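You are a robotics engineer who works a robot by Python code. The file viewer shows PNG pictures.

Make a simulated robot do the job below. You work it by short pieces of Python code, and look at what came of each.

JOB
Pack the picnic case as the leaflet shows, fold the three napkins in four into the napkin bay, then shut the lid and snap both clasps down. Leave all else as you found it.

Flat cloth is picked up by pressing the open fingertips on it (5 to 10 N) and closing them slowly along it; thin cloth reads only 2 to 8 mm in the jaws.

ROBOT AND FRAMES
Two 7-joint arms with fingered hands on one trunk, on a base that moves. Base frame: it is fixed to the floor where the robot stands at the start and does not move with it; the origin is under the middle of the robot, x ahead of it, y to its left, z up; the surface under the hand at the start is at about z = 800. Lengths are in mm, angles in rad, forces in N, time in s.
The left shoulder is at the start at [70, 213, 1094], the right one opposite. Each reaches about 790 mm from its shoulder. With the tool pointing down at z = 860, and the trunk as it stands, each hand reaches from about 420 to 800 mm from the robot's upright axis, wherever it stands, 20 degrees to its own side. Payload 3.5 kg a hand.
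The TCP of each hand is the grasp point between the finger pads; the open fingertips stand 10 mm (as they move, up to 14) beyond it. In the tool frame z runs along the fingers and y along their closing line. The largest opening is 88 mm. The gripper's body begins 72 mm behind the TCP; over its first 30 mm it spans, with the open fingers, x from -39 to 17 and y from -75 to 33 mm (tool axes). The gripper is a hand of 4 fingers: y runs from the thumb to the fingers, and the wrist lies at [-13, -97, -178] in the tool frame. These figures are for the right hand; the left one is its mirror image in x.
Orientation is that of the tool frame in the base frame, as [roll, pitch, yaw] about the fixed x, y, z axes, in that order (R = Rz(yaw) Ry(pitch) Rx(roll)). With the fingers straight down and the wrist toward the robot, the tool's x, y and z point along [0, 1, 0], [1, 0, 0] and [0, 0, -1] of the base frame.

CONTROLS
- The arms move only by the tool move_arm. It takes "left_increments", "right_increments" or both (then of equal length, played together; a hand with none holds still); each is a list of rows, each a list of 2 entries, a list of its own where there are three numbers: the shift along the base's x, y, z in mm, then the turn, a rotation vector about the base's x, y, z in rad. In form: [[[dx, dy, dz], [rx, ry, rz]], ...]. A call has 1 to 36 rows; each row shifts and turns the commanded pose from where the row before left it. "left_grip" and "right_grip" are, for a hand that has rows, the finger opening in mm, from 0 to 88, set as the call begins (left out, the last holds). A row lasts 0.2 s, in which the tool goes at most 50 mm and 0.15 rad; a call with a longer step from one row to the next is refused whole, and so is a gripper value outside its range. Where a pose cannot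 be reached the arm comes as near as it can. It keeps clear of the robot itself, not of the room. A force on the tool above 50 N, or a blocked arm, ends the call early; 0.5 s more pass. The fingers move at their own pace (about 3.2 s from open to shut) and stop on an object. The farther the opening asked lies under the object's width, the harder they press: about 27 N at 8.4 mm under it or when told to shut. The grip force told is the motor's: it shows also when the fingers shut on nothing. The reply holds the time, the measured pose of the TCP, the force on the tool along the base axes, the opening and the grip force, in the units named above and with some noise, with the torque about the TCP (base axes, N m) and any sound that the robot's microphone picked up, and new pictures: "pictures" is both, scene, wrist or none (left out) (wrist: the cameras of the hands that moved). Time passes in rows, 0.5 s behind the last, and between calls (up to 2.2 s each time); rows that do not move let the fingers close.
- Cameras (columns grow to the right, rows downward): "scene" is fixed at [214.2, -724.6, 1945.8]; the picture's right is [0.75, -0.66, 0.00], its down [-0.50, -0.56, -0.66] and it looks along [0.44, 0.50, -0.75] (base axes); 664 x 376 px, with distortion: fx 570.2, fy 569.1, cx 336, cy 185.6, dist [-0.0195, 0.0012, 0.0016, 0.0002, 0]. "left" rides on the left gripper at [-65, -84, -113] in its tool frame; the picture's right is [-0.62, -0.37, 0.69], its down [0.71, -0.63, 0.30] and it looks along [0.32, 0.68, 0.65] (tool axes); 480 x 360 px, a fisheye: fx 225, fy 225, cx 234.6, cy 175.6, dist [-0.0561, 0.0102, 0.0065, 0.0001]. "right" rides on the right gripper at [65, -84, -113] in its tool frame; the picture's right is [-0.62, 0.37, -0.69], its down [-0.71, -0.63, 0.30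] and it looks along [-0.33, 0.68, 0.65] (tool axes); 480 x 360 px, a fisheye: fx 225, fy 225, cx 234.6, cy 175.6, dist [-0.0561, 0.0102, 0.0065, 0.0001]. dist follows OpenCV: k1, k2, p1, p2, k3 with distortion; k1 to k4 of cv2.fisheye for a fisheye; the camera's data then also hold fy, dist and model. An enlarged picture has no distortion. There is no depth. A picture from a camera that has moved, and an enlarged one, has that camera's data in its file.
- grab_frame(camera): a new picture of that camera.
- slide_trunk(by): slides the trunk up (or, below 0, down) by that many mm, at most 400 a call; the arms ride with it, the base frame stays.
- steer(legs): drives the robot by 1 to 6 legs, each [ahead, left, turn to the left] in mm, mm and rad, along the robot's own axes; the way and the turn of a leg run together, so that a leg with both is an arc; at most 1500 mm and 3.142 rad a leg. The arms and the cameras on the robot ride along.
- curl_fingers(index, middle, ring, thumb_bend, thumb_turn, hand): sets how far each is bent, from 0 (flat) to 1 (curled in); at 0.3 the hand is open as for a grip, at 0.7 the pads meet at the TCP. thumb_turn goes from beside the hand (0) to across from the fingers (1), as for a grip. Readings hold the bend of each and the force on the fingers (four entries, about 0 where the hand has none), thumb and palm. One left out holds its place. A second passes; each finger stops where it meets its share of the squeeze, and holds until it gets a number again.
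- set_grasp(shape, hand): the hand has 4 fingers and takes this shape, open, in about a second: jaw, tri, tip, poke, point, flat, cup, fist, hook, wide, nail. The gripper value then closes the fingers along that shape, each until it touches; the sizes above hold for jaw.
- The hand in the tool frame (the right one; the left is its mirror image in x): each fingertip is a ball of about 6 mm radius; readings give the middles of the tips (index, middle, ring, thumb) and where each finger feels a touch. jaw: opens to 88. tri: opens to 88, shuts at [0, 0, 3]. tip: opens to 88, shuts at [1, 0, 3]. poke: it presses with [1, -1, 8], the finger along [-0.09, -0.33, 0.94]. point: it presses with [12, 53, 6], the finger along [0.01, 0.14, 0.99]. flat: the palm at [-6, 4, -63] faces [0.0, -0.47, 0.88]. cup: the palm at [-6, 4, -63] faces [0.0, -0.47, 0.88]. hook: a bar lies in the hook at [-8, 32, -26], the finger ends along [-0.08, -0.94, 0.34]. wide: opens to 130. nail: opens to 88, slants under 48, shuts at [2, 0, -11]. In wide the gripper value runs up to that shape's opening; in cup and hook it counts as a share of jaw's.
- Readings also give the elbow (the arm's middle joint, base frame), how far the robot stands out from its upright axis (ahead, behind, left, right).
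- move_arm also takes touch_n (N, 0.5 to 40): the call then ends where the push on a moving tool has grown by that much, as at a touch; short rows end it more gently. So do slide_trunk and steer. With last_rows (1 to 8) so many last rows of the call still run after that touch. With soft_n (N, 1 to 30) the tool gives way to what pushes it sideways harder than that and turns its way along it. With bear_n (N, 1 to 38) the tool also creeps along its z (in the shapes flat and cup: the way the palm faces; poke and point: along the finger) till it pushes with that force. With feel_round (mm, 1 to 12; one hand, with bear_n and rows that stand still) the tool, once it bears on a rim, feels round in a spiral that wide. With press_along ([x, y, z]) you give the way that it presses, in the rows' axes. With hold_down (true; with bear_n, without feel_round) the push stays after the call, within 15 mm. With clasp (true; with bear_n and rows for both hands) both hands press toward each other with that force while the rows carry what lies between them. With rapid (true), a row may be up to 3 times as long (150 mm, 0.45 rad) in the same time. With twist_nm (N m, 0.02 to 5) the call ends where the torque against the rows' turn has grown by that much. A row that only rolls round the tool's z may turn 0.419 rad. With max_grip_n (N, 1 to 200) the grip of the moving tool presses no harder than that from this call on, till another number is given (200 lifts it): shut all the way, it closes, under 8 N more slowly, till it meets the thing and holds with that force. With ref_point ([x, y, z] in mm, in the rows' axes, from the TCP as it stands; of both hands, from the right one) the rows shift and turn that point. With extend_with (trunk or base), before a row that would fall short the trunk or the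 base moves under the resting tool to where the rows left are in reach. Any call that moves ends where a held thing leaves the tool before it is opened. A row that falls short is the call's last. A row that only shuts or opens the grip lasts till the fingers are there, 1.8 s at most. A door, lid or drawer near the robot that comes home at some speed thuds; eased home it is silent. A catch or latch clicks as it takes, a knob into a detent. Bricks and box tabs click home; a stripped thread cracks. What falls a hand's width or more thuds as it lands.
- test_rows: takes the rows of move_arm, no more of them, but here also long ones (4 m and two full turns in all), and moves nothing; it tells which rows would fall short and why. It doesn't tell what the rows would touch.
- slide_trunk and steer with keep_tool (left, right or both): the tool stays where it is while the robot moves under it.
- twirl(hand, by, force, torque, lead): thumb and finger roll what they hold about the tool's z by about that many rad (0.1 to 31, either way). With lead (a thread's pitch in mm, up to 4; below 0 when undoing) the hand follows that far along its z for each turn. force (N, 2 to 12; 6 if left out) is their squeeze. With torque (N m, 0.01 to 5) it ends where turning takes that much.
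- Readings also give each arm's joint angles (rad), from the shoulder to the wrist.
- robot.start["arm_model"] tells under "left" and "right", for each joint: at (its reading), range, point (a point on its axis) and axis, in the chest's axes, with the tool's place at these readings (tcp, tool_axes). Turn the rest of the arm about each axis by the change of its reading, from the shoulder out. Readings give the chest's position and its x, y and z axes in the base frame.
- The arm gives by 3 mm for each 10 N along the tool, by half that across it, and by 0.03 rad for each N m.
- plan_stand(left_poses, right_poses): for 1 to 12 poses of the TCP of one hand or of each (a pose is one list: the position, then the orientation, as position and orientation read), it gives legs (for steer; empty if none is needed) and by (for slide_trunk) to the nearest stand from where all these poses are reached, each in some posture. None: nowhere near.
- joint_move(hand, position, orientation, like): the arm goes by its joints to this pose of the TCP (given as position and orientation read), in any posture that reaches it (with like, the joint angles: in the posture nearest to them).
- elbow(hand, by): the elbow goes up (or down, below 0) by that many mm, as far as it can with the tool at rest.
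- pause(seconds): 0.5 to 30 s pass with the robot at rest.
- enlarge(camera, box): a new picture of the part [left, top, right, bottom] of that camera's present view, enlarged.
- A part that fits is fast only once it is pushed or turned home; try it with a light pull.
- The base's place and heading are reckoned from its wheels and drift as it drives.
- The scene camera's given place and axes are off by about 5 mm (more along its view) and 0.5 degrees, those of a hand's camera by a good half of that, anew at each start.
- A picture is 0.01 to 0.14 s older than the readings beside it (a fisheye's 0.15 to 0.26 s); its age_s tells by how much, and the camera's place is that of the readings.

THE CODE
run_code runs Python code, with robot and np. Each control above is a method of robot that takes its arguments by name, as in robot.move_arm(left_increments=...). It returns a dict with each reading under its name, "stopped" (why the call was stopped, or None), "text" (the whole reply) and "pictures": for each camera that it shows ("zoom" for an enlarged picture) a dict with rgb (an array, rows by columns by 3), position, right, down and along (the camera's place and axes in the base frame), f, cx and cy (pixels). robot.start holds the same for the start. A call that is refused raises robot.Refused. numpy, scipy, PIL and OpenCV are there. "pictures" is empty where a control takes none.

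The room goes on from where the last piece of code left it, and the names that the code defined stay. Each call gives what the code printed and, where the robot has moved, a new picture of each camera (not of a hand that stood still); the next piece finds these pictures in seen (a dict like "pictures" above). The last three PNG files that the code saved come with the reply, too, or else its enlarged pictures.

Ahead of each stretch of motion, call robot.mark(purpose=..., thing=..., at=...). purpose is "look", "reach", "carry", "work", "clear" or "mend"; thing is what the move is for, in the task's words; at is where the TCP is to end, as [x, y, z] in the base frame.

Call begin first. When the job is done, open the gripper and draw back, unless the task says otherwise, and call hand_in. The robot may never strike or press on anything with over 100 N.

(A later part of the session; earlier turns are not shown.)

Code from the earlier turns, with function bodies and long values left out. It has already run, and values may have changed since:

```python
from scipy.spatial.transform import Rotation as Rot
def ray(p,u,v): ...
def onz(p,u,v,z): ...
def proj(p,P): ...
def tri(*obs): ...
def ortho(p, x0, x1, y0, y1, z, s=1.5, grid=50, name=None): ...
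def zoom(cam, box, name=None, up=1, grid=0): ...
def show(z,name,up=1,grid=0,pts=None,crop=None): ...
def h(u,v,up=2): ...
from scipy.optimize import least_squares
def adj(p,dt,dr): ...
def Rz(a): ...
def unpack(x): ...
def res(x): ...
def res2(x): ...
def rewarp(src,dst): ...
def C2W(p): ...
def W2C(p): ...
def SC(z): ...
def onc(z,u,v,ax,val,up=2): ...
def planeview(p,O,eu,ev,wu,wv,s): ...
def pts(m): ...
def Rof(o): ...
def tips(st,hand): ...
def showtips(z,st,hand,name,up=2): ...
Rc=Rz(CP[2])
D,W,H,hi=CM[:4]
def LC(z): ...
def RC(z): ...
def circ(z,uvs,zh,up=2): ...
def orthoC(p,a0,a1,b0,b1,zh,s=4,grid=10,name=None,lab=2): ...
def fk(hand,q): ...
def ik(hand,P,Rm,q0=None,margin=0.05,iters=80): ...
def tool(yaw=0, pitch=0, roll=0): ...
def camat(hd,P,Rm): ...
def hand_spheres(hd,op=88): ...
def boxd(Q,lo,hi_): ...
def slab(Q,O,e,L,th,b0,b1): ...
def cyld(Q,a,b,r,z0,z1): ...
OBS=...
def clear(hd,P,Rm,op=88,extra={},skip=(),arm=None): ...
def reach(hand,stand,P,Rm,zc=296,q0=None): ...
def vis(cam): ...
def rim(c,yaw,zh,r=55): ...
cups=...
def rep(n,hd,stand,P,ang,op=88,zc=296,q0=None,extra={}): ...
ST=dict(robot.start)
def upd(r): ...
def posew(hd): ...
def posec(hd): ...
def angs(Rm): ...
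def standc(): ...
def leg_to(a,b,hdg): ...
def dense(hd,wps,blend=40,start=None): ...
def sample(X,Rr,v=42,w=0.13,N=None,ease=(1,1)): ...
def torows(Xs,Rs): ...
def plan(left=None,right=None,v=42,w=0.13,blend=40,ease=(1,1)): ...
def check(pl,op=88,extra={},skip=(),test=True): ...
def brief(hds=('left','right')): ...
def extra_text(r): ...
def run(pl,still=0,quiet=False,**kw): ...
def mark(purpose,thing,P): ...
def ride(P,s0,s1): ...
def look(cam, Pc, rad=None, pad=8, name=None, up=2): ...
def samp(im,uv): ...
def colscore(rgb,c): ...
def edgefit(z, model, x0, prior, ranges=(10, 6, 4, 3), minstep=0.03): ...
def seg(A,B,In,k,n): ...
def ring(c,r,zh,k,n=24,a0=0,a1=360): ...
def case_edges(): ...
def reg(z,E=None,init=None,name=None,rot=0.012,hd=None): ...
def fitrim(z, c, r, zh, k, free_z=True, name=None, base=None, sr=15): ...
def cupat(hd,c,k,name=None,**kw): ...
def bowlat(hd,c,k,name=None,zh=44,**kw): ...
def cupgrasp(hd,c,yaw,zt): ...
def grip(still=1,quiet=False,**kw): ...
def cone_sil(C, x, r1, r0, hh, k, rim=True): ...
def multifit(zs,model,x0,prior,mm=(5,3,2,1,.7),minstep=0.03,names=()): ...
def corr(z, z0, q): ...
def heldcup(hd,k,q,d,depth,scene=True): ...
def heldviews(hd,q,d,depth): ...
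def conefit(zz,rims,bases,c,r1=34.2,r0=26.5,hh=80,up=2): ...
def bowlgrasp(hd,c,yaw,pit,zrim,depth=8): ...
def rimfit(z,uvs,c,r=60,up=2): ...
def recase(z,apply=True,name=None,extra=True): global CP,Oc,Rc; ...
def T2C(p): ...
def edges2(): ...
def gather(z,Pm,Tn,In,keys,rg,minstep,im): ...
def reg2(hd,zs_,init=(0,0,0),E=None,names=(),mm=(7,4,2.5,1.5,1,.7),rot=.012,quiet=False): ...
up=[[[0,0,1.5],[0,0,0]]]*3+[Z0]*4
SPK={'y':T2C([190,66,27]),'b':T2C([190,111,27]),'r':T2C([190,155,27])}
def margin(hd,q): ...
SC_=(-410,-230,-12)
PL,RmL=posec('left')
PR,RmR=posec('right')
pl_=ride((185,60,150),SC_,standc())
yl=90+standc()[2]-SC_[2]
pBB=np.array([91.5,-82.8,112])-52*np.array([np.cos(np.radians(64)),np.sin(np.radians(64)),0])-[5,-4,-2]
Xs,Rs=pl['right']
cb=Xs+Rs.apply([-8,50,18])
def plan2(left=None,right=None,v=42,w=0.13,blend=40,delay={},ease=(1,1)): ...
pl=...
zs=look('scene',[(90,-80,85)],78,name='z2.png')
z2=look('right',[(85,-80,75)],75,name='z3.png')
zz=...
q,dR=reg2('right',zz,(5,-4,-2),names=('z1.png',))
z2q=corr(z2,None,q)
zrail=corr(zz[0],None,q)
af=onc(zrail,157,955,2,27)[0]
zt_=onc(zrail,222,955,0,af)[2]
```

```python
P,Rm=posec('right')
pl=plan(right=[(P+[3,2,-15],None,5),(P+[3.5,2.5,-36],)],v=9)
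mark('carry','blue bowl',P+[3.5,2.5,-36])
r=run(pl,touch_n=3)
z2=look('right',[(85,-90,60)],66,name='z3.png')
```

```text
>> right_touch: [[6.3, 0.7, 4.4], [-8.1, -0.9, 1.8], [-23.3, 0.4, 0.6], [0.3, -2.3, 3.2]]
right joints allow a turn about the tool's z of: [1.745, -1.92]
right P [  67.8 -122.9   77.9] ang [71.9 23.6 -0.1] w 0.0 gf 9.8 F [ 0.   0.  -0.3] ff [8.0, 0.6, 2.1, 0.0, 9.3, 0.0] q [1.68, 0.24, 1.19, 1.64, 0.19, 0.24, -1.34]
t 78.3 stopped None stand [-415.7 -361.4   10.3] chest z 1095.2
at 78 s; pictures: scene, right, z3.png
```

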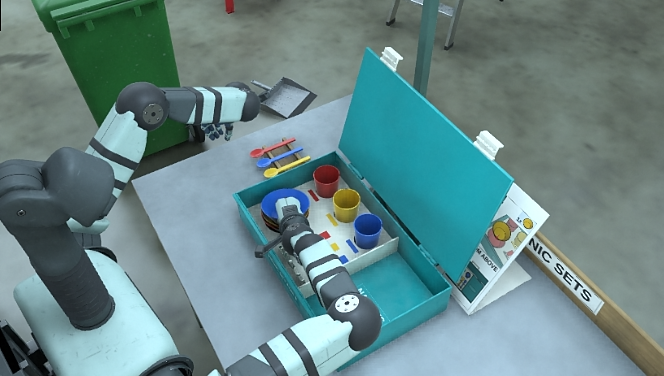

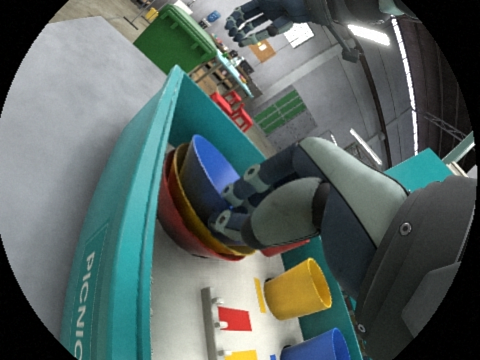

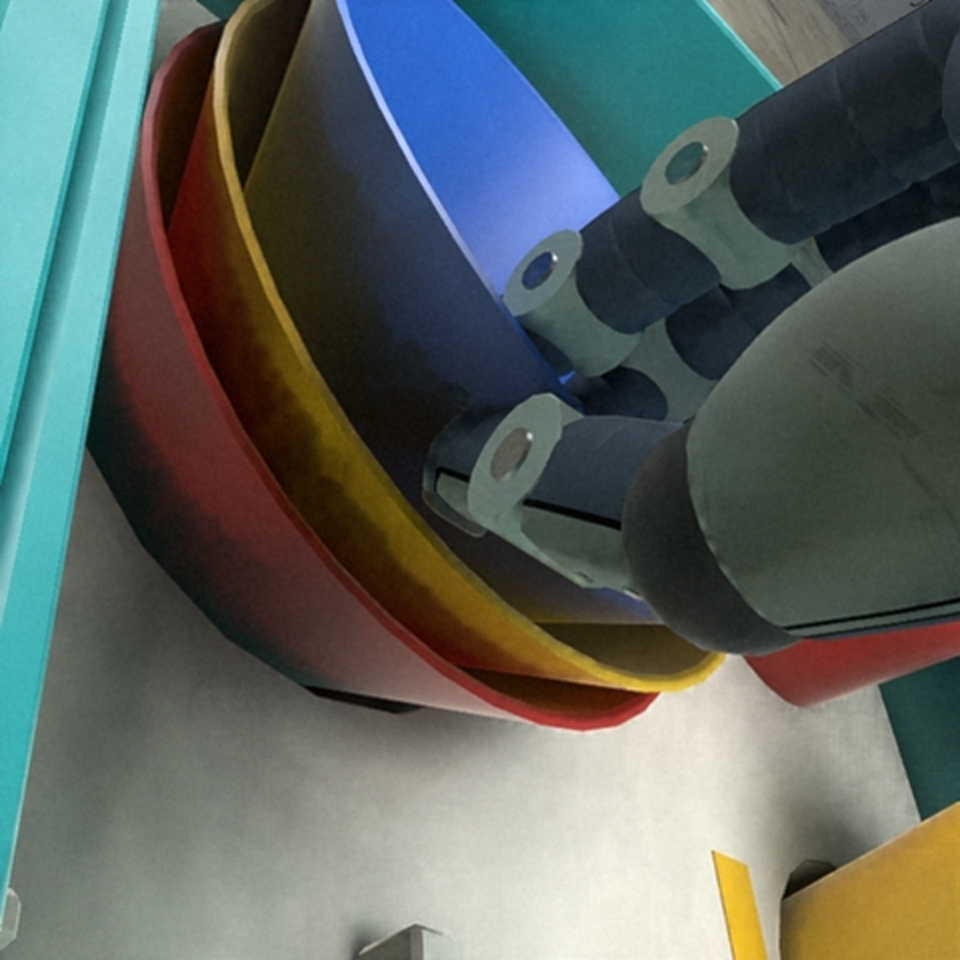

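```python
mark('clear','blue bowl',(85,-620,200))
r=upd(robot.move_arm(right_increments=up[:5],right_grip=15)); extra_text(r)
PR,RmR=posec('right')
pl=plan(right=[(PR-RmR[:,2]*24,None,10),(PR+[-5,-50,110],(65,20,0),60),((85,-620,200),(10,0,0))])
r=run(pl)
mark('reach','yellow spoon',SPK['y'])
r=upd(robot.steer(legs=[leg_to(*SC_)])); extra_text(r); brief()
zs=look('scene',[(90,-80,60)],75,name='z2.png')
zk=look('left',[(105,50,25),(255,50,25),(105,175,25),(255,175,25)],pad=4,name='z1.png')
zs2=look('scene',[(180,110,25)],75,name='z3.png')
```

```text
>> right joints allow a turn about the tool's z of: [1.745, -1.92]
>> right joints allow a turn about the tool's z of: [4.189, -3.665]
right P [  85.  -620.3  199.5] ang [9.9 0.2 0.2] w 16.6 gf 0.0 F [-0.1  0.3 -0.8] ff [0.0, 0.0, 0.0, 0.0, 0.0, 0.1] q [2.48, 1.33, 1.15, 2.13, 1.39, 0.04, -0.78]
t 83.9 stopped None stand [-415.7 -361.4   10.3] chest z 1095.2
left P [184.3  59.  165.1] ang [90.  -0.1 -0.1] w 15.4 gf 0.1 F [ 0.1 -0.1  0. ] ff [0.0, 0.1, 0.0, 0.0, 0.0, 0.0] q [2.31, 0.17, 0.13, 1.34, 1.2, -0.64, 0.83]
right P [ -45.3 -658.1  200. ] ang [-12.3   0.2   0.2] w 16.6 gf 0.1 F [-0.4  0.8 -0.3] ff [0.1, 0.0, 0.0, 0.0, 0.0, 0.0] q [2.48, 1.33, 1.15, 2.14, 1.39, 0.04, -0.78]
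t 85.9 stopped None stand [-406.7 -229.8  -11.9] chest z 1095.5
at 86 s; pictures: scene, right, left, z2.png, z1.png, z3.png
```

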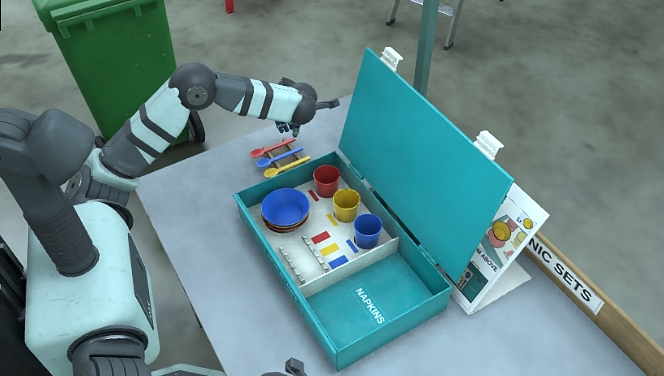

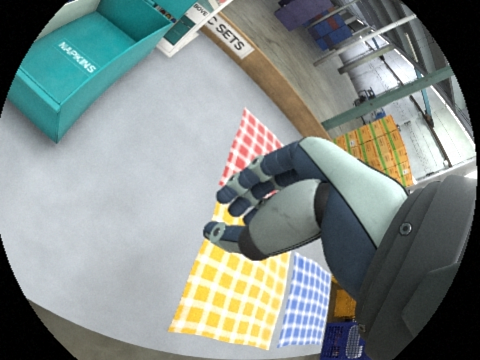

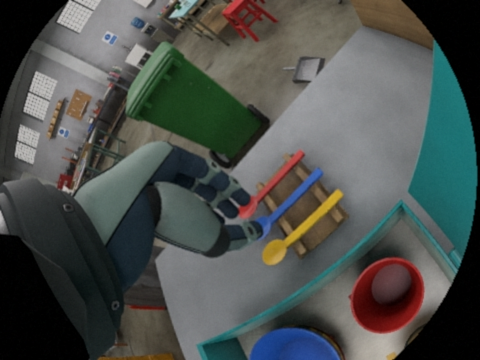

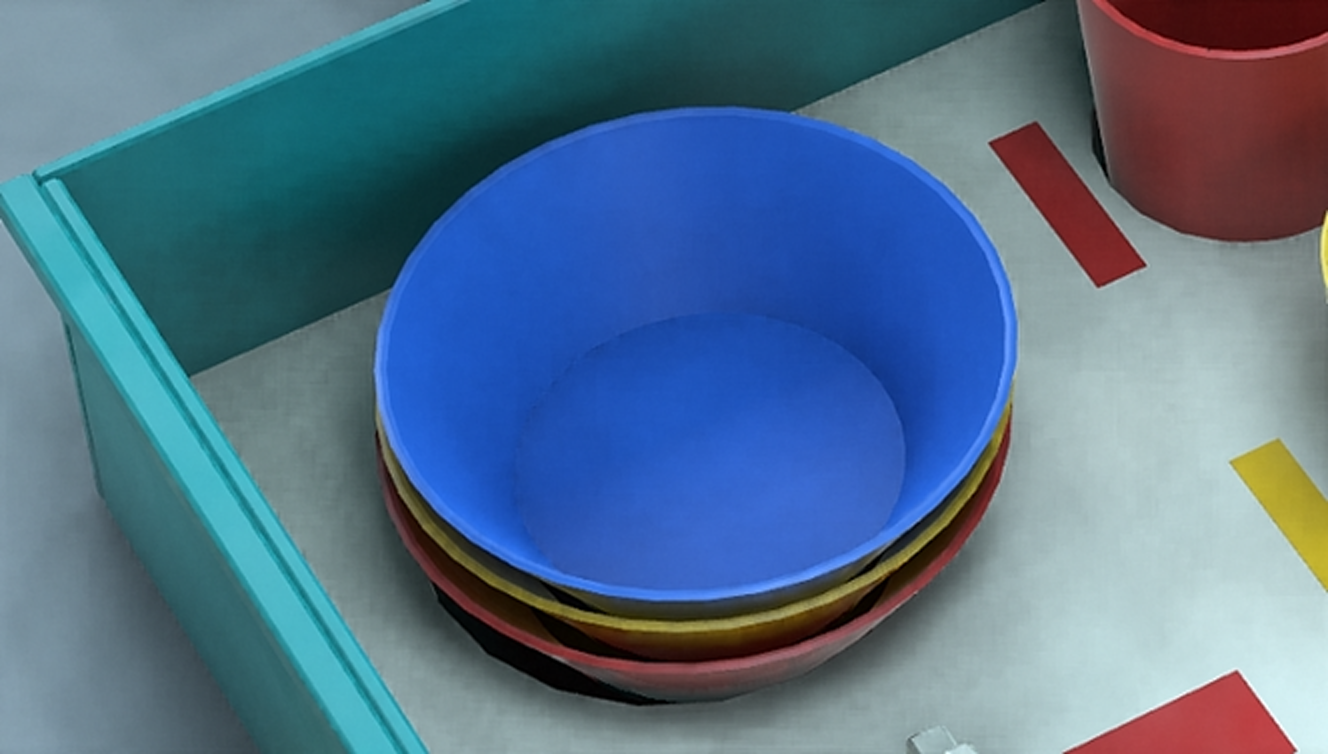

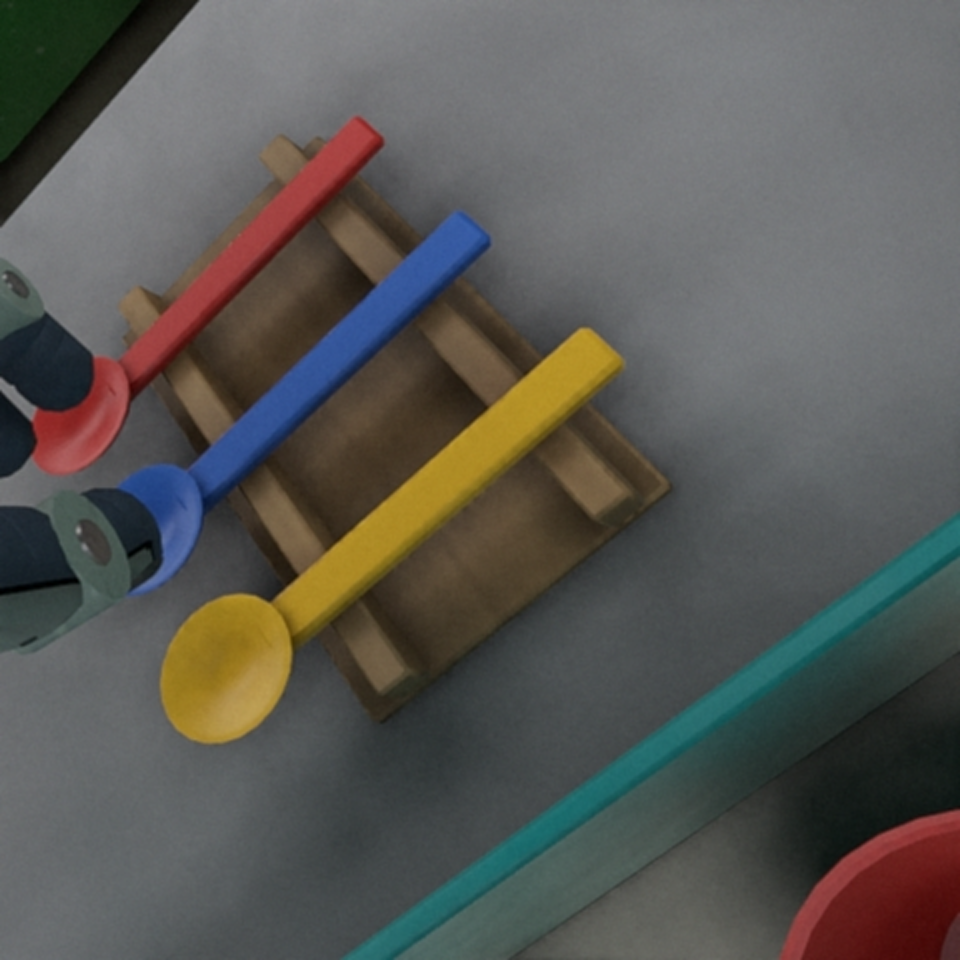

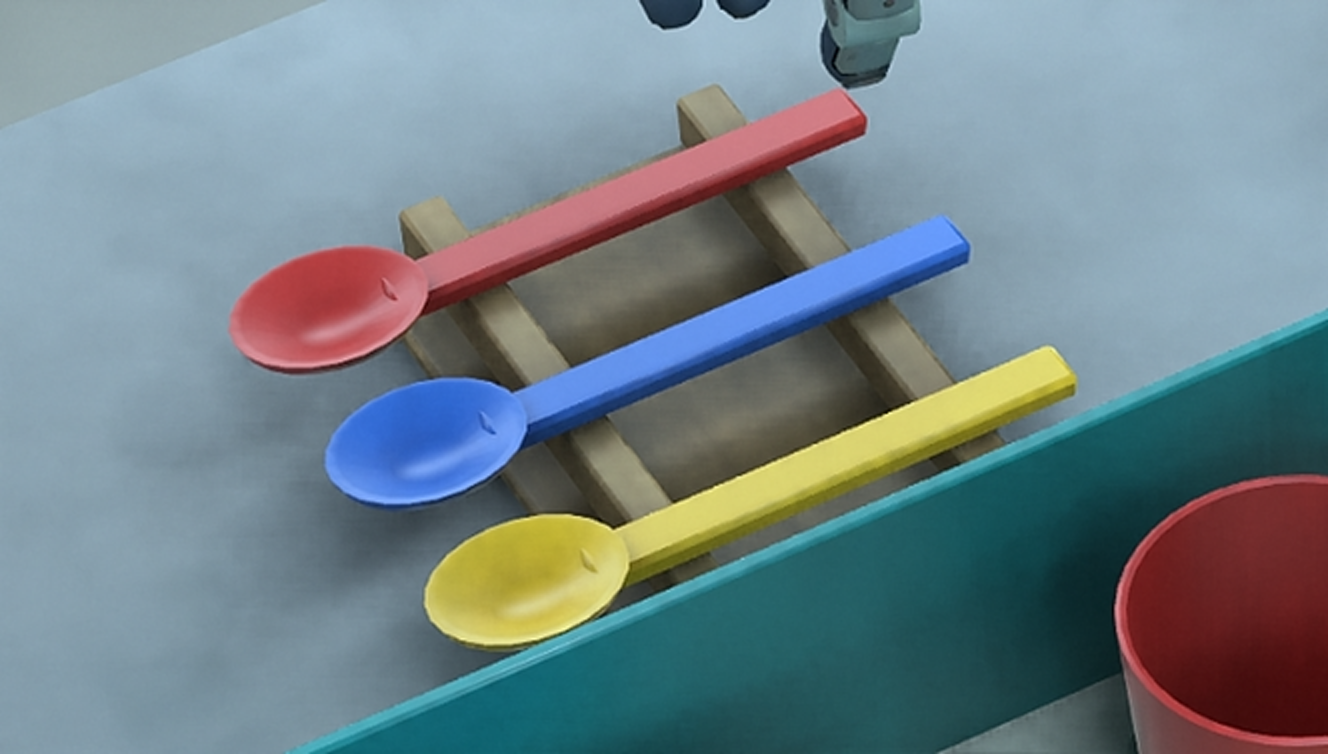

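```python
E3=edges2()+seg((0,0,H),(D,0,H),(0,-1,0),'t',30)+seg((D,0,H),(D,-60,H),(-1,0,0),'t',6)
zz=[look('left',[(150,0,95),(290,0,95),(290,-80,27),(180,-80,27)],pad=3),look('left',[(-8,0,95),(150,0,95),(0,-60,95),(100,-30,27)],pad=3)]
q,dL=reg2('left',zz,(5,-8,6),E=E3,names=('z1.png','z2.png'))
zkq=corr(zk,None,q)
for n,a,b in[('yL',(1050,345),(585,326)),('yR',(1075,375),(625,362)),('bL',(946,213),(459,210)),('bR',(970,243),(491,238)),('rL',(841,88),(359,115)),('rR',(866,115),(384,140)),('railL',(718,85),(282,133)),('railL2',(400,213),(120,305)),('neckL',(614,528),(271,601))]:
    X,e=tri((zs2,*h(*a)),(zkq,*h(*b))); print(n,W2C(X),e,'told',onc(zk,*b,2,W2C(X)[2]-dL[2]))
```

```text
left true-told at TCP [ 3.7 -8.7  0.7] rot [0.29, -1.73, -0.51] n 75 / 79 med 0.12
yL [244.2  75.4  35.2] [1.8, 1.8] told [235.2  84.7  34.5]
yR [244.2  64.3  35.9] [1.4, 1.4] told [235.6  73.2  35.2]
bL [243.4 114.8  39.2] [0.9, 0.9] told [234.9 123.1  38.5]
bR [243.5 104.4  39.1] [0.5, 0.5] told [235.3 112.3  38.4]
rL [243.2 157.2  38.7] [0.4, 0.4] told [234.9 163.5  37.9]
rR [242.7 144.7  41. ] [0.8, 0.8] told [234.8 150.7  40.3]
railL [225.4 178.6  30.8] [0.6, 0.6] told [216.9 184.7  30.1]
railL2 [154.8 183.3  25.1] [1.0, 1.0] told [146.  190.   24.4]
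neckL [148.8  77.1  32.6] [1.1, 1.1] told [139.7  86.4  31.9]
at 86 s; pictures: z1.png, z2.png
```

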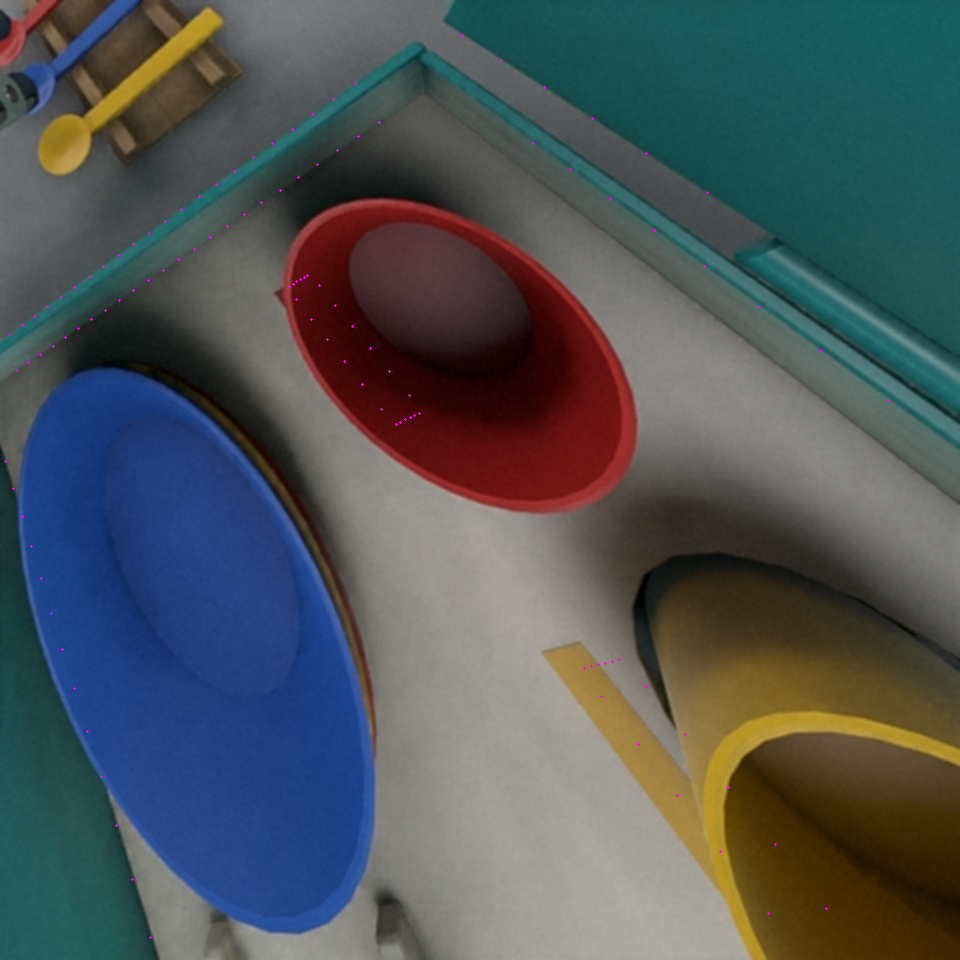

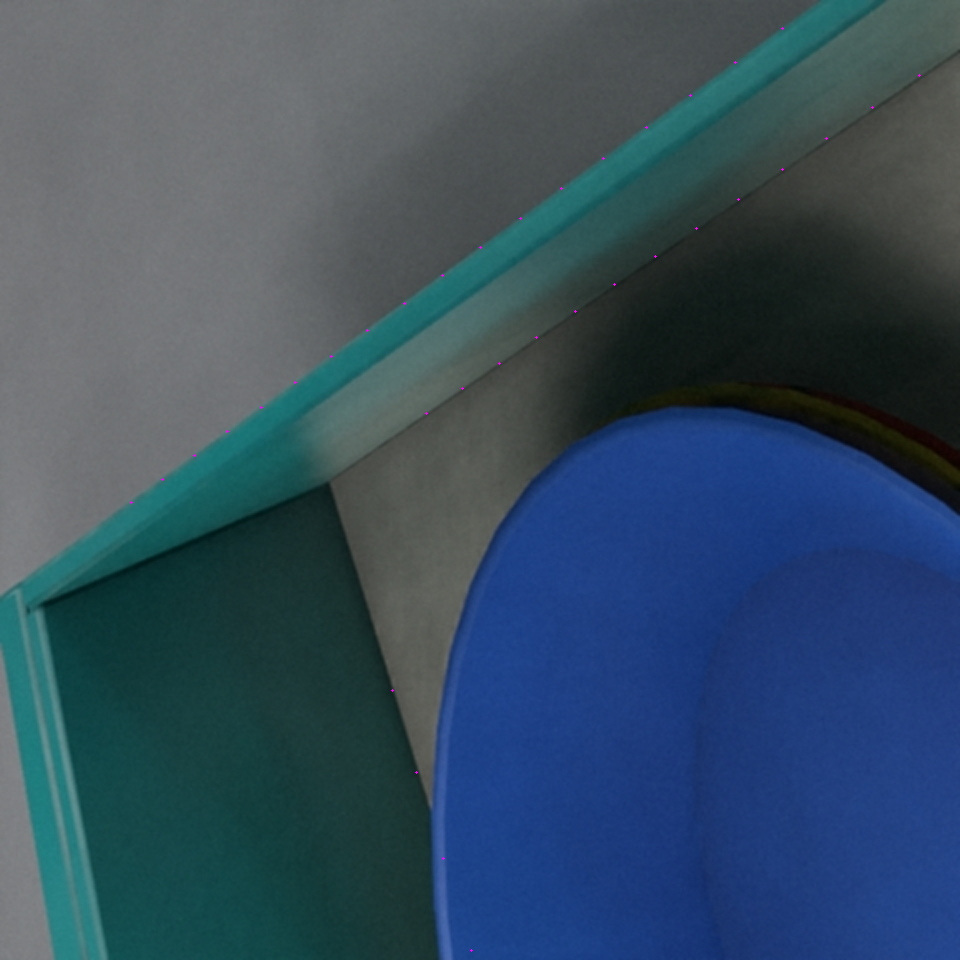

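```python
def pnp(hd,obs_,rot=.015,up=2):
    def rr(x):
        out=[]
        for z,X,uv in obs_:
            o,d=ray(adj(z,x[:3],x[3:]),*h(*uv,up)); v=C2W(X)-o; out+=list((v-d*(v@d))/.5)
        return np.r_[out,x[:3]/10,x[3:]/rot]
    s_=least_squares(rr,np.zeros(6),loss='soft_l1',x_scale=[1,1,1,.005,.005,.005]); x=s_.x; z=obs_[0][0]; q=adj(z,x[:3],x[3:]); P=posew(hd)[0]
    d=(q['position']+Rot.from_rotvec(x[3:]).apply(P-z['position'])-P)@Rc
    print(hd,'true-told',d,'rot',np.round(np.degrees(x[3:]@Rc),2).tolist(),'res',np.linalg.norm(s_.fun[:-6].reshape(-1,3),axis=1)*.5); return q,d
q,dL=pnp('left',[(zz[0],(D,0,H),(418,43)),(zz[0],(D-3,-3,hi),(426,95)),(zz[0],(182.5,-126.8,hi),(543,651)),(zz[0],(193.5,-126.8,hi),(582,642)),(zz[0],(182.5,-31.3,hi),(275,292)),(zz[1],(3,-3,hi),(329,484)),(zz[1],(0,0,H),(20,584))])
zkq=corr(zk,None,q)
for n,a,b in[('yL',(1050,345),(585,326)),('yR',(1075,375),(625,362)),('bL',(946,213),(459,210)),('bR',(970,243),(491,238)),('rL',(841,88),(359,115)),('rR',(866,115),(384,140)),('railL',(718,85),(282,133)),('railL2',(442,197),(139,286)),('neckL',(614,528),(271,601))]:
    X,e=tri((zs2,*h(*a)),(zkq,*h(*b))); print(n,W2C(X),e,'told',onc(zk,*b,2,W2C(X)[2]-dL[2]))
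print('base corners',onc(zkq,382,722,2,0),onc(zkq,671,491,2,0))
orthoC(zkq,90,265,40,200,29,5.5,10,'z1.png'); orthoC(zs2,90,265,40,200,29,5.5,10,'z2.png');
```

```text
left true-told [10.4 -8.8  8.8] rot [0.12, -2.08, -0.39] res [0.2 0.9 0.3 0.1 0.2 0.9 1.7]
yL [250.5  85.5  22.7] [0.6, 0.6] told [234.1  93.9  13.9]
yR [250.3  73.2  24.4] [0.1, 0.1] told [234.5  81.2  15.6]
bL [250.3 129.   24.1] [0.8, 0.8] told [233.6 137.4  15.3]
bR [250.3 117.5  24.5] [0.1, 0.1] told [234.  125.3  15.7]
rL [250.4 174.4  22.6] [0.7, 0.7] told [233.5 182.3  13.8]
rR [249.9 161.1  25.1] [0.0, 0.0] told [233.4 168.4  16.3]
railL [231.3 194.   17.6] [1.0, 1.0] told [214.1 202.6   8.8]
railL2 [166.7 191.8  18.9] [0.7, 0.7] told [149.2 201.7  10.1]
neckL [151.   82.6  26.7] [1.2, 1.2] told [133.5  92.7  17.9]
base corners [147.4  53.8   0. ] [236.3  54.1   0. ]
at 86 s; pictures: z1.png, z2.png
```

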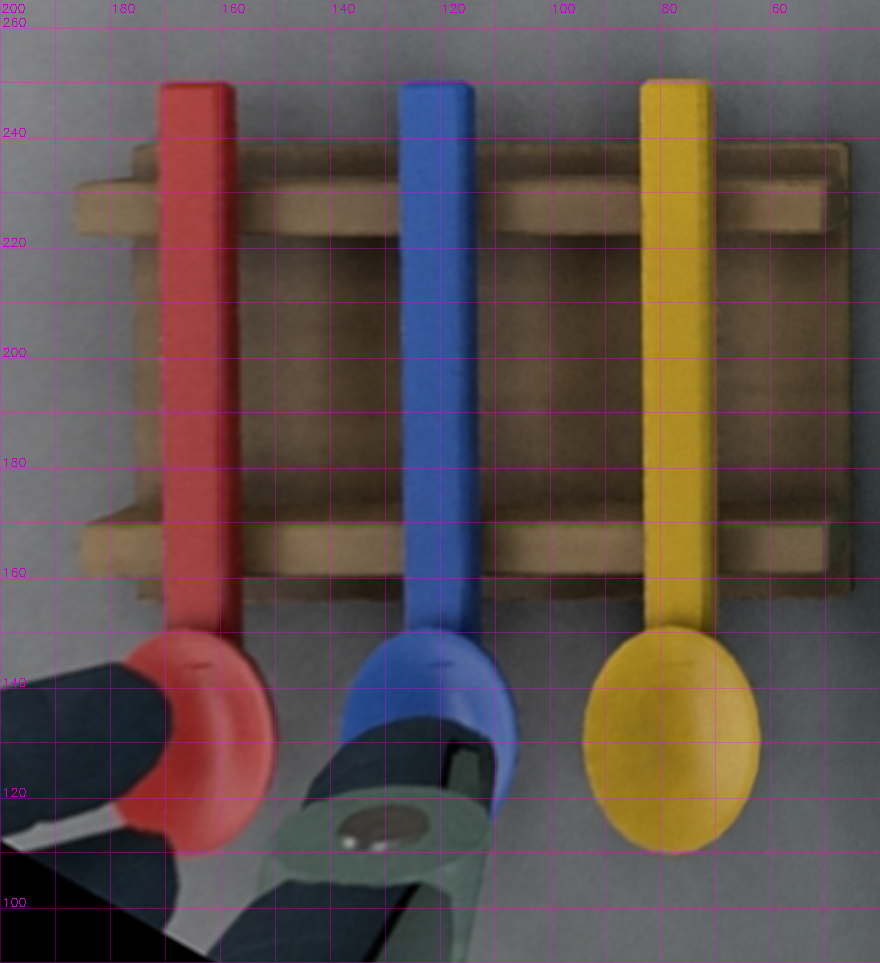

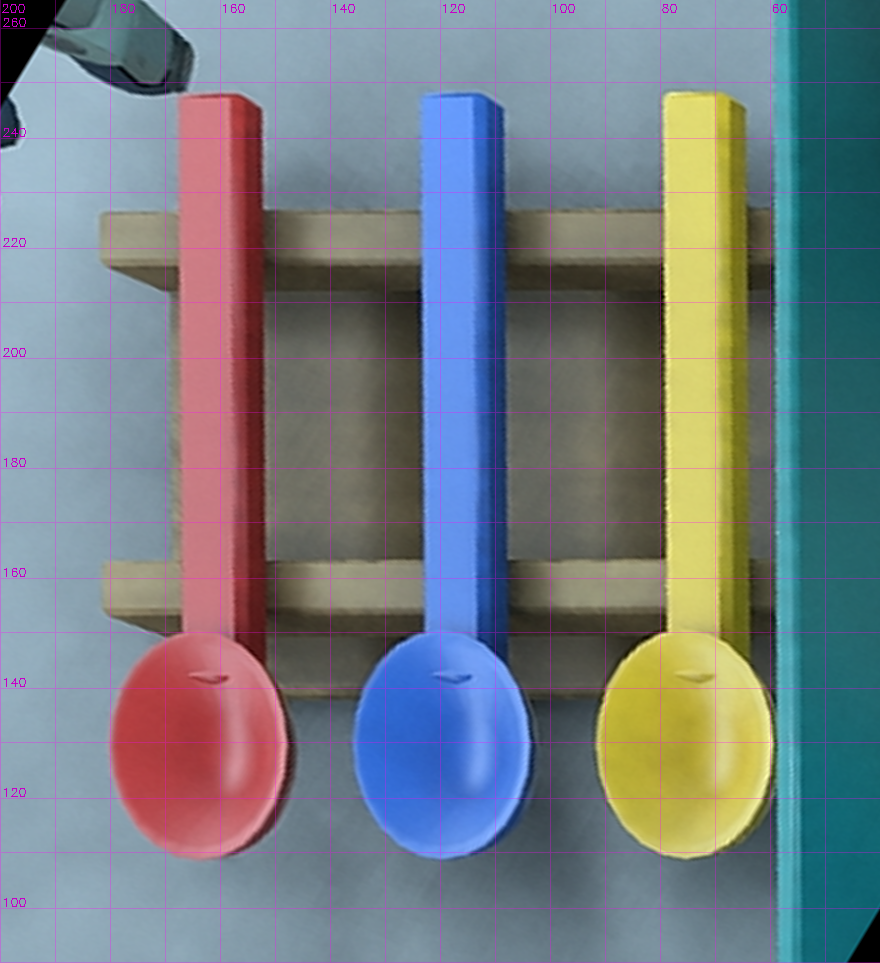

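```python
P,Rm=posec('left')
zf=look('left',[P+Rm@v for v in np.array([(0,-25,10),(-5,25,12),(-10,50,-40),(20,30,0),(0,-30,-30)])],pad=6)
showtips(zf,ST,'left','z1.png')
print(ST['left_fingertips'])
zs3=look('scene',[P+[9,-3,25]],55,name='z2.png')
```

```text
[[-4.5, 13.7, 3.6], [8.8, 12.8, 3.0], [23.1, 13.3, 0.1], [-0.2, -13.7, 2.1]]
at 86 s; pictures: z1.png, z2.png
```

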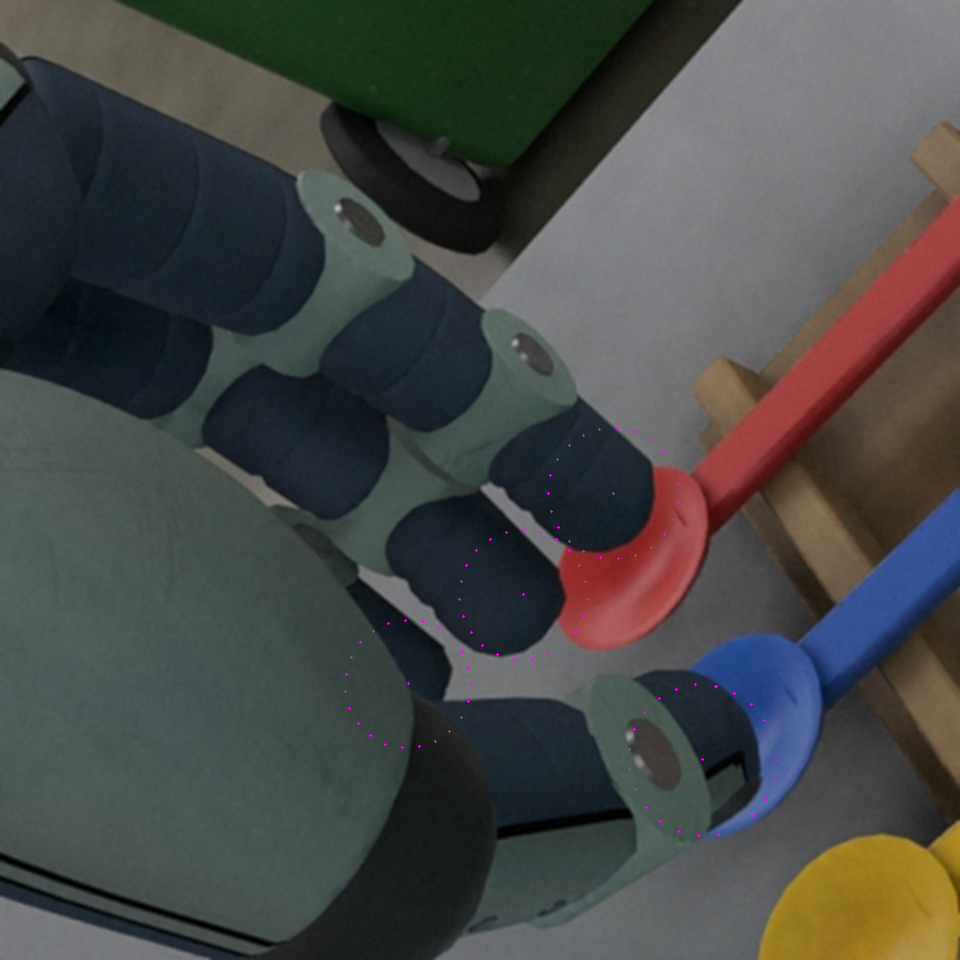

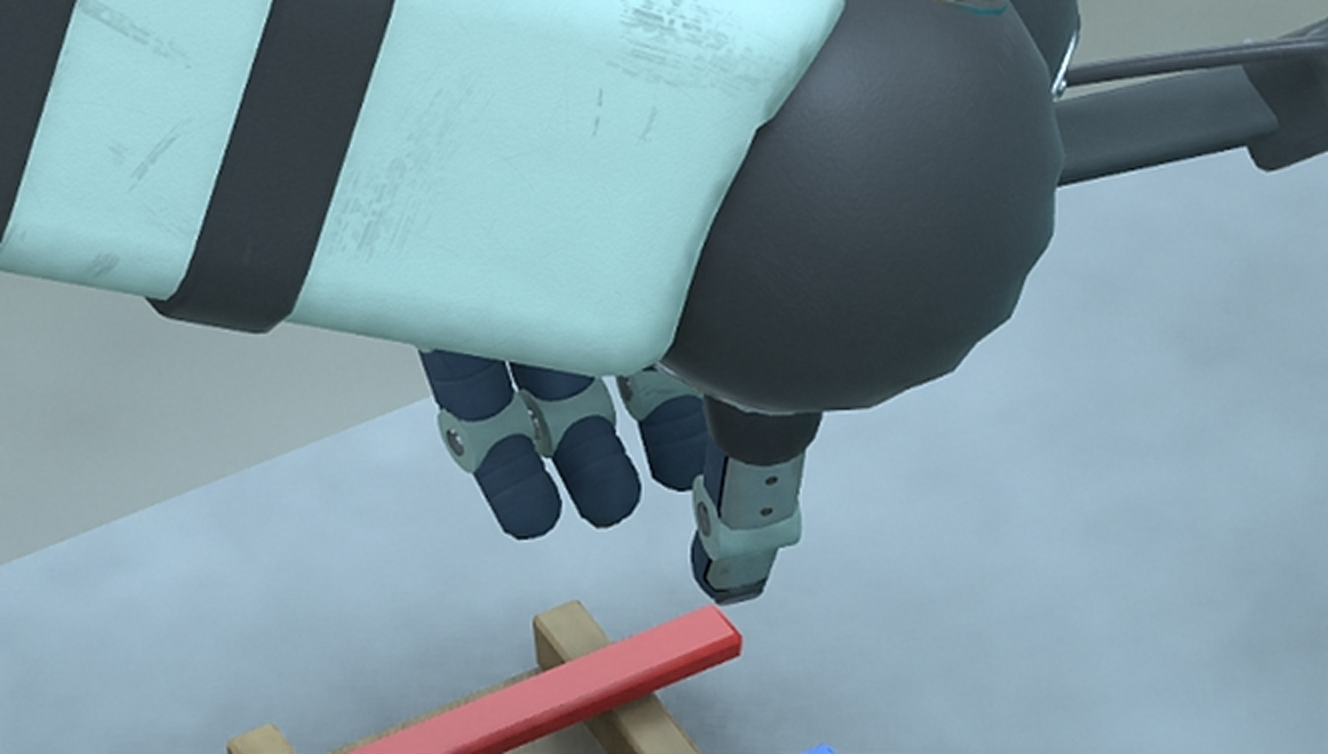

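```python
zfq=corr(zf,None,q); Rq=Rot.from_matrix(np.array([q['right'],q['down'],q['along']]).T@np.array([zf['right'],zf['down'],zf['along']])).as_matrix()
def totold(Xw): return ((Xw-q['position'])@Rq+zf['position'])
Pw,Rw=posew('left')
for n,a,b in[('index',(598,495),(677,454)),('middle',(505,598),(602,488)),('thumb',(690,748),(730,563))]:
    X,e=tri((zfq,*h(*a)),(zs3,*h(*b))); print(n,W2C(X),e,'apparent in tool',(totold(X)-Pw)@Rw)
def ontool(z,hd,u,v,ax,val):
    Pw,Rw=posew(hd); o,d=ray(z,*h(u,v)); o=(o-Pw)@Rw; d=d@Rw; return o+d*(val-o[ax])/d[ax]
for n,uv,xv in[('DIP',(533,354),-10),('PIP',(360,222),-11),('tipc',(598,495),-3),('thumbIP',(654,753),-7),('thumb tip',(690,748),1.5)]: print(n,ontool(zf,'left',*uv,0,xv))
```

```text
index [196.7  67.1 167.6] [0.3, 0.3] apparent in tool [-1.7 16.9  6.4]
middle [182.4  66.7 167.2] [0.4, 0.4] apparent in tool [12.7 16.3  6.3]
thumb [192.1  40.5 166.5] [0.7, 0.7] apparent in tool [ 2.8 -9.7  7.3]
DIP [-10.   22.7  -7.2]
PIP [-11.   31.4 -25.3]
tipc [-3.  14.9  3.6]
thumbIP [ -7.  -21.6 -15.8]
thumb tip [  1.5 -10.8   4.3]
at 86 s; pictures: none, as the robot has not moved
```

```python
dEL=np.array([3.1,3.6,3.6]); dPick=dL+tool(90)@dEL; print(dPick)
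SP={'y':79.3,'b':123.3,'r':167.7}
g=np.array([206,SP['b'],24.5])-dPick
pl=plan(left=[(g+[0,0,70],(90.8,0,0),30),(g+[0,0,22],)],v=30); check(pl,op=26,test=False)
mark('reach','blue spoon',g)
r=run(pl,left_grip=24)
P,Rm=posec('left')
zf=look('left',[P+v for v in np.array([(45,0,-22),(-60,0,-22),(0,25,0),(0,-25,0)])],pad=6,name='z1.png')
zs3=look('scene',[P+dPick+[-10,0,-5]],45,name='z2.png')
```

```text
[ 7.3 -5.2  5.2]
left rows 7 ikerr 0 [2.0, 0.32, 0.09, 1.2, 1.02, -0.47, 0.89] {'table': (32, 0, 7), 'lid': (43, 23, 7), 'back': (52, 23, 7), 'leftw': (53, 23, 7)}
>> left joints allow a turn about the tool's z of: [3.316, -0.873]
left P [200.  129.   40.9] ang [90.9  0.1  0.1] w 24.2 gf 0.1 F [ 0.1  0.2 -0.1] ff [0.1, 0.1, 0.0, 0.0, 0.0, 0.0] q [2.02, 0.32, 0.09, 1.22, 1.02, -0.46, 0.9]
t 88.5 stopped None stand [-406.7 -229.6  -11.9] chest z 1095.5
at 89 s; pictures: scene, left, z1.png, z2.png
```

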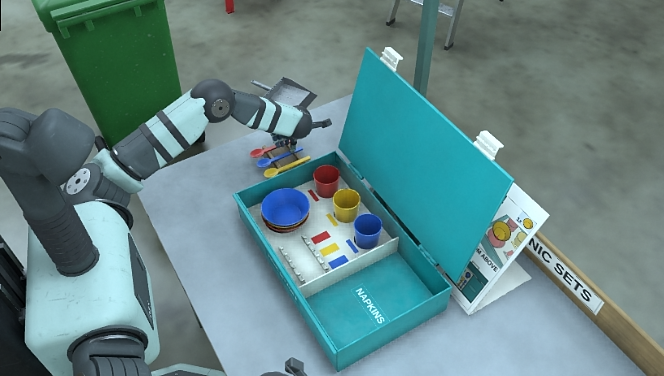

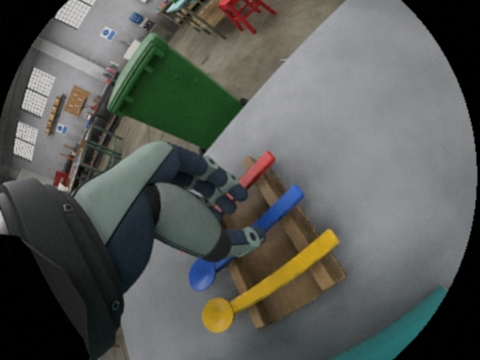

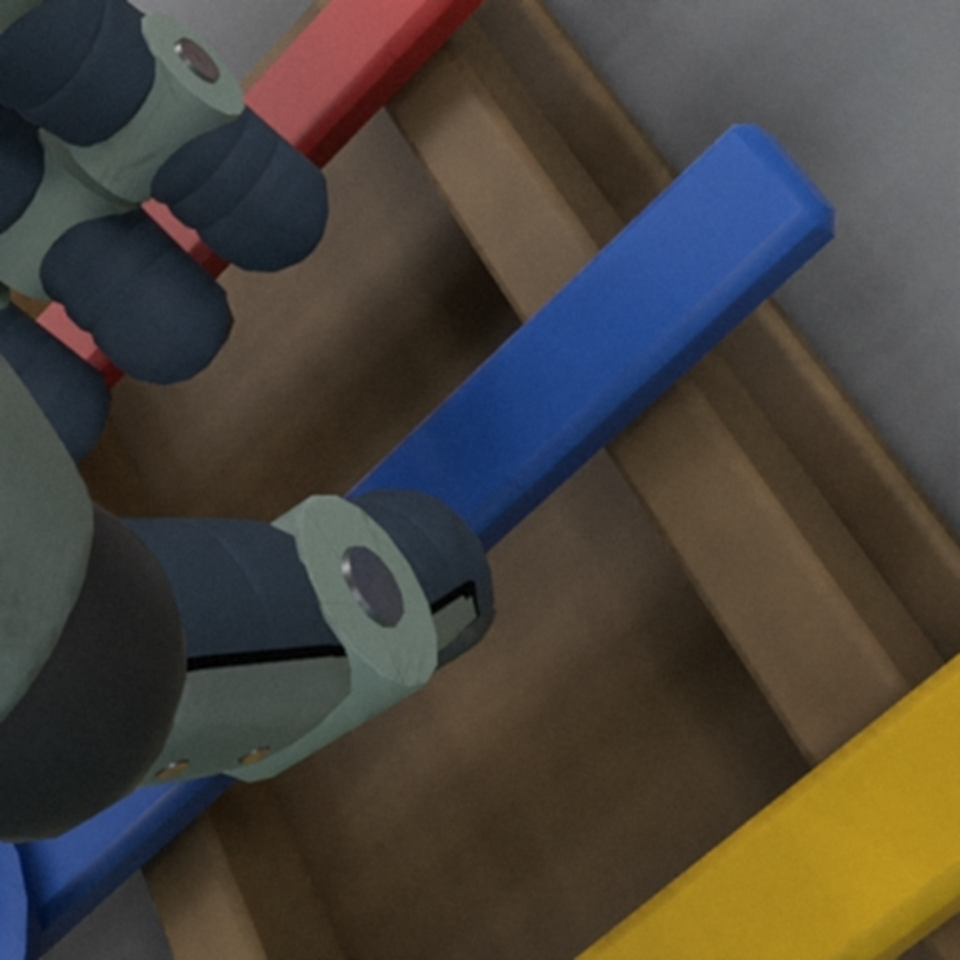

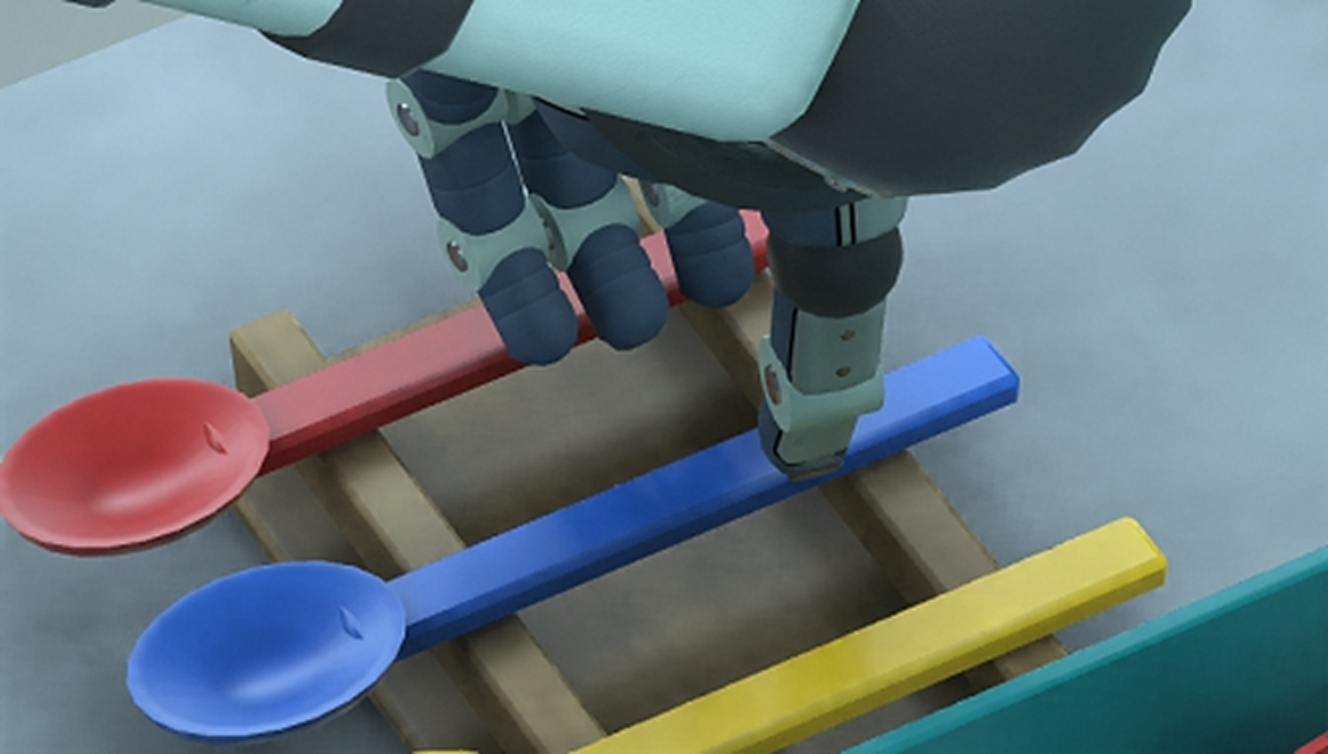

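```python
rotPick=Rot.from_matrix(Rq).as_rotvec()
def handfix(hd,zh_,zs_,hobs,tipobs,rv,dE):
    Pw,Rw=posew(hd); T=np.array(ST[hd+'_fingertips']); Rv=Rot.from_rotvec(rv)
    def rr(t_):
        out=[]; w=adj(zh_,t_,rv)
        for X,uv in hobs:
            o,d=ray(w,*h(*uv)); v=C2W(X)-o; out+=list(v-d*(v@d))
        for i,uv in tipobs:
            X=w['position']+Rv.apply(Pw+Rw@(T[i]+dE)-zh_['position']); o,d=ray(zs_,*h(*uv)); v=X-o; out+=list(v-d*(v@d))
        return np.array(out)
    s_=least_squares(rr,np.zeros(3)); X=W2C(zh_['position']+s_.x+Rv.apply(Pw+Rw@dE-zh_['position']))
    print('true TCP',X,'true-told',X-W2C(Pw),'res',np.linalg.norm(s_.fun.reshape(-1,3),axis=1)); return X
cL_=onc(zs3,986,336,2,24.5); cR_=onc(zs3,1019,372,2,24.); print(cL_,cR_)
X=handfix('left',zf,zs3,[(cL_,(742,124)),(cR_,(833,208))],[(0,(714,268)),(1,(627,309)),(2,(539,325)),(3,(803,434))],rotPick,dEL)
```

```text
[249.9 127.   24.5] [250.6 118.3  24. ]
true TCP [210.6 127.   42.4] true-told [10.6 -1.9  1.5] res [1.4 0.6 0.7 0.7 1.3 1.2]
at 89 s; pictures: none, as the robot has not moved
```

```python
def spoon_model(zt=24.5):
    # far (left) top edges and ends of the handles, and the bowls' outlines, from the first scene picture
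    M={}
    for k,(b_end,b_neck,bc) in {'r':(167.7,167.0,163.8),'b':(123.6,122.9,119.7),'y':(79.5,78.9,75.6)}.items():
        def re(a,b,z0,z1):
            o=W2C(zs2['position']); X=np.array([a,b,z0]); return o+(X-o)*(z1-o[2])/(z0-o[2])
        A=re(247,b_end,29,zt); B=re(153,b_neck,29,zt); Ea=re(248.1,b_end-2,29,zt); Eb=re(248.1,b_end-9,29,zt); c_=re(129.7,bc,29,zt+1)
        E=seg(A,B,(0,-1,0),k,14)+seg(Ea,Eb,(-1,0,0),k,6)
        for a in np.radians(np.linspace(40,200,14)):
            E.append((c_+[20.7*np.cos(a),16.05*np.sin(a),0],np.array([-20.7*np.sin(a),16*np.cos(a),0])/18,-np.array([np.cos(a),np.sin(a),0]),k))
        M[k]=E
    return M
SM=spoon_model()
def spoonreg(keys,names=('z1.png',)):
    zz=[look('left',[(250,SP[k],20) for k in keys]+[(190,SP[k],20) for k in keys],pad=12),look('left',[(110,SP[k],20) for k in keys]+[(170,SP[k],20) for k in keys],pad=14)]
    zz=[adj(z,np.zeros(3),rotPick) for z in zz]; Pw=posew('left')[0]
    q_,d_=reg2('left',zz,dL+Rc.T@(Pw-zz[0]['position']-Rot.from_rotvec(rotPick).apply(Pw-zz[0]['position'])),E=sum([SM[k] for k in keys],[]),names=names,rot=.005,mm=(6,4,2.5,1.5,1,.7))
    P,Rm=posew('left'); z0=camat('left',P,Rm); Rq_=np.array([q_['right'],q_['down'],q_['along']]).T@np.array([z0['right'],z0['down'],z0['along']])
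    X=W2C(q_['position']+Rq_@(P+Rm@dEL-z0['position'])); print('true TCP',X,'true-told',X-W2C(P)); return X
X=spoonreg('rby',('z1.png','z2.png'))
print({k:(SM[k][0][0],SM[k][13][0]) for k in SM})
```

```text
left true-told at TCP [ 8.5 -8.5  7.7] rot [0.67, -0.08, -0.69] n 77 / 85 med 0.15
true TCP [209.6 125.1  42.9] true-told [ 9.6 -3.8  2. ]
{'r': (array([239.6, 172. ,  24.5]), array([164.1, 171.5,  24.5])), 'b': (array([239.6, 127.8,  24.5]), array([164.1, 127.2,  24.5])), 'y': (array([239.6,  83.5,  24.5]), array([164.1,  83. ,  24.5]))}
at 89 s; pictures: z1.png, z2.png
```

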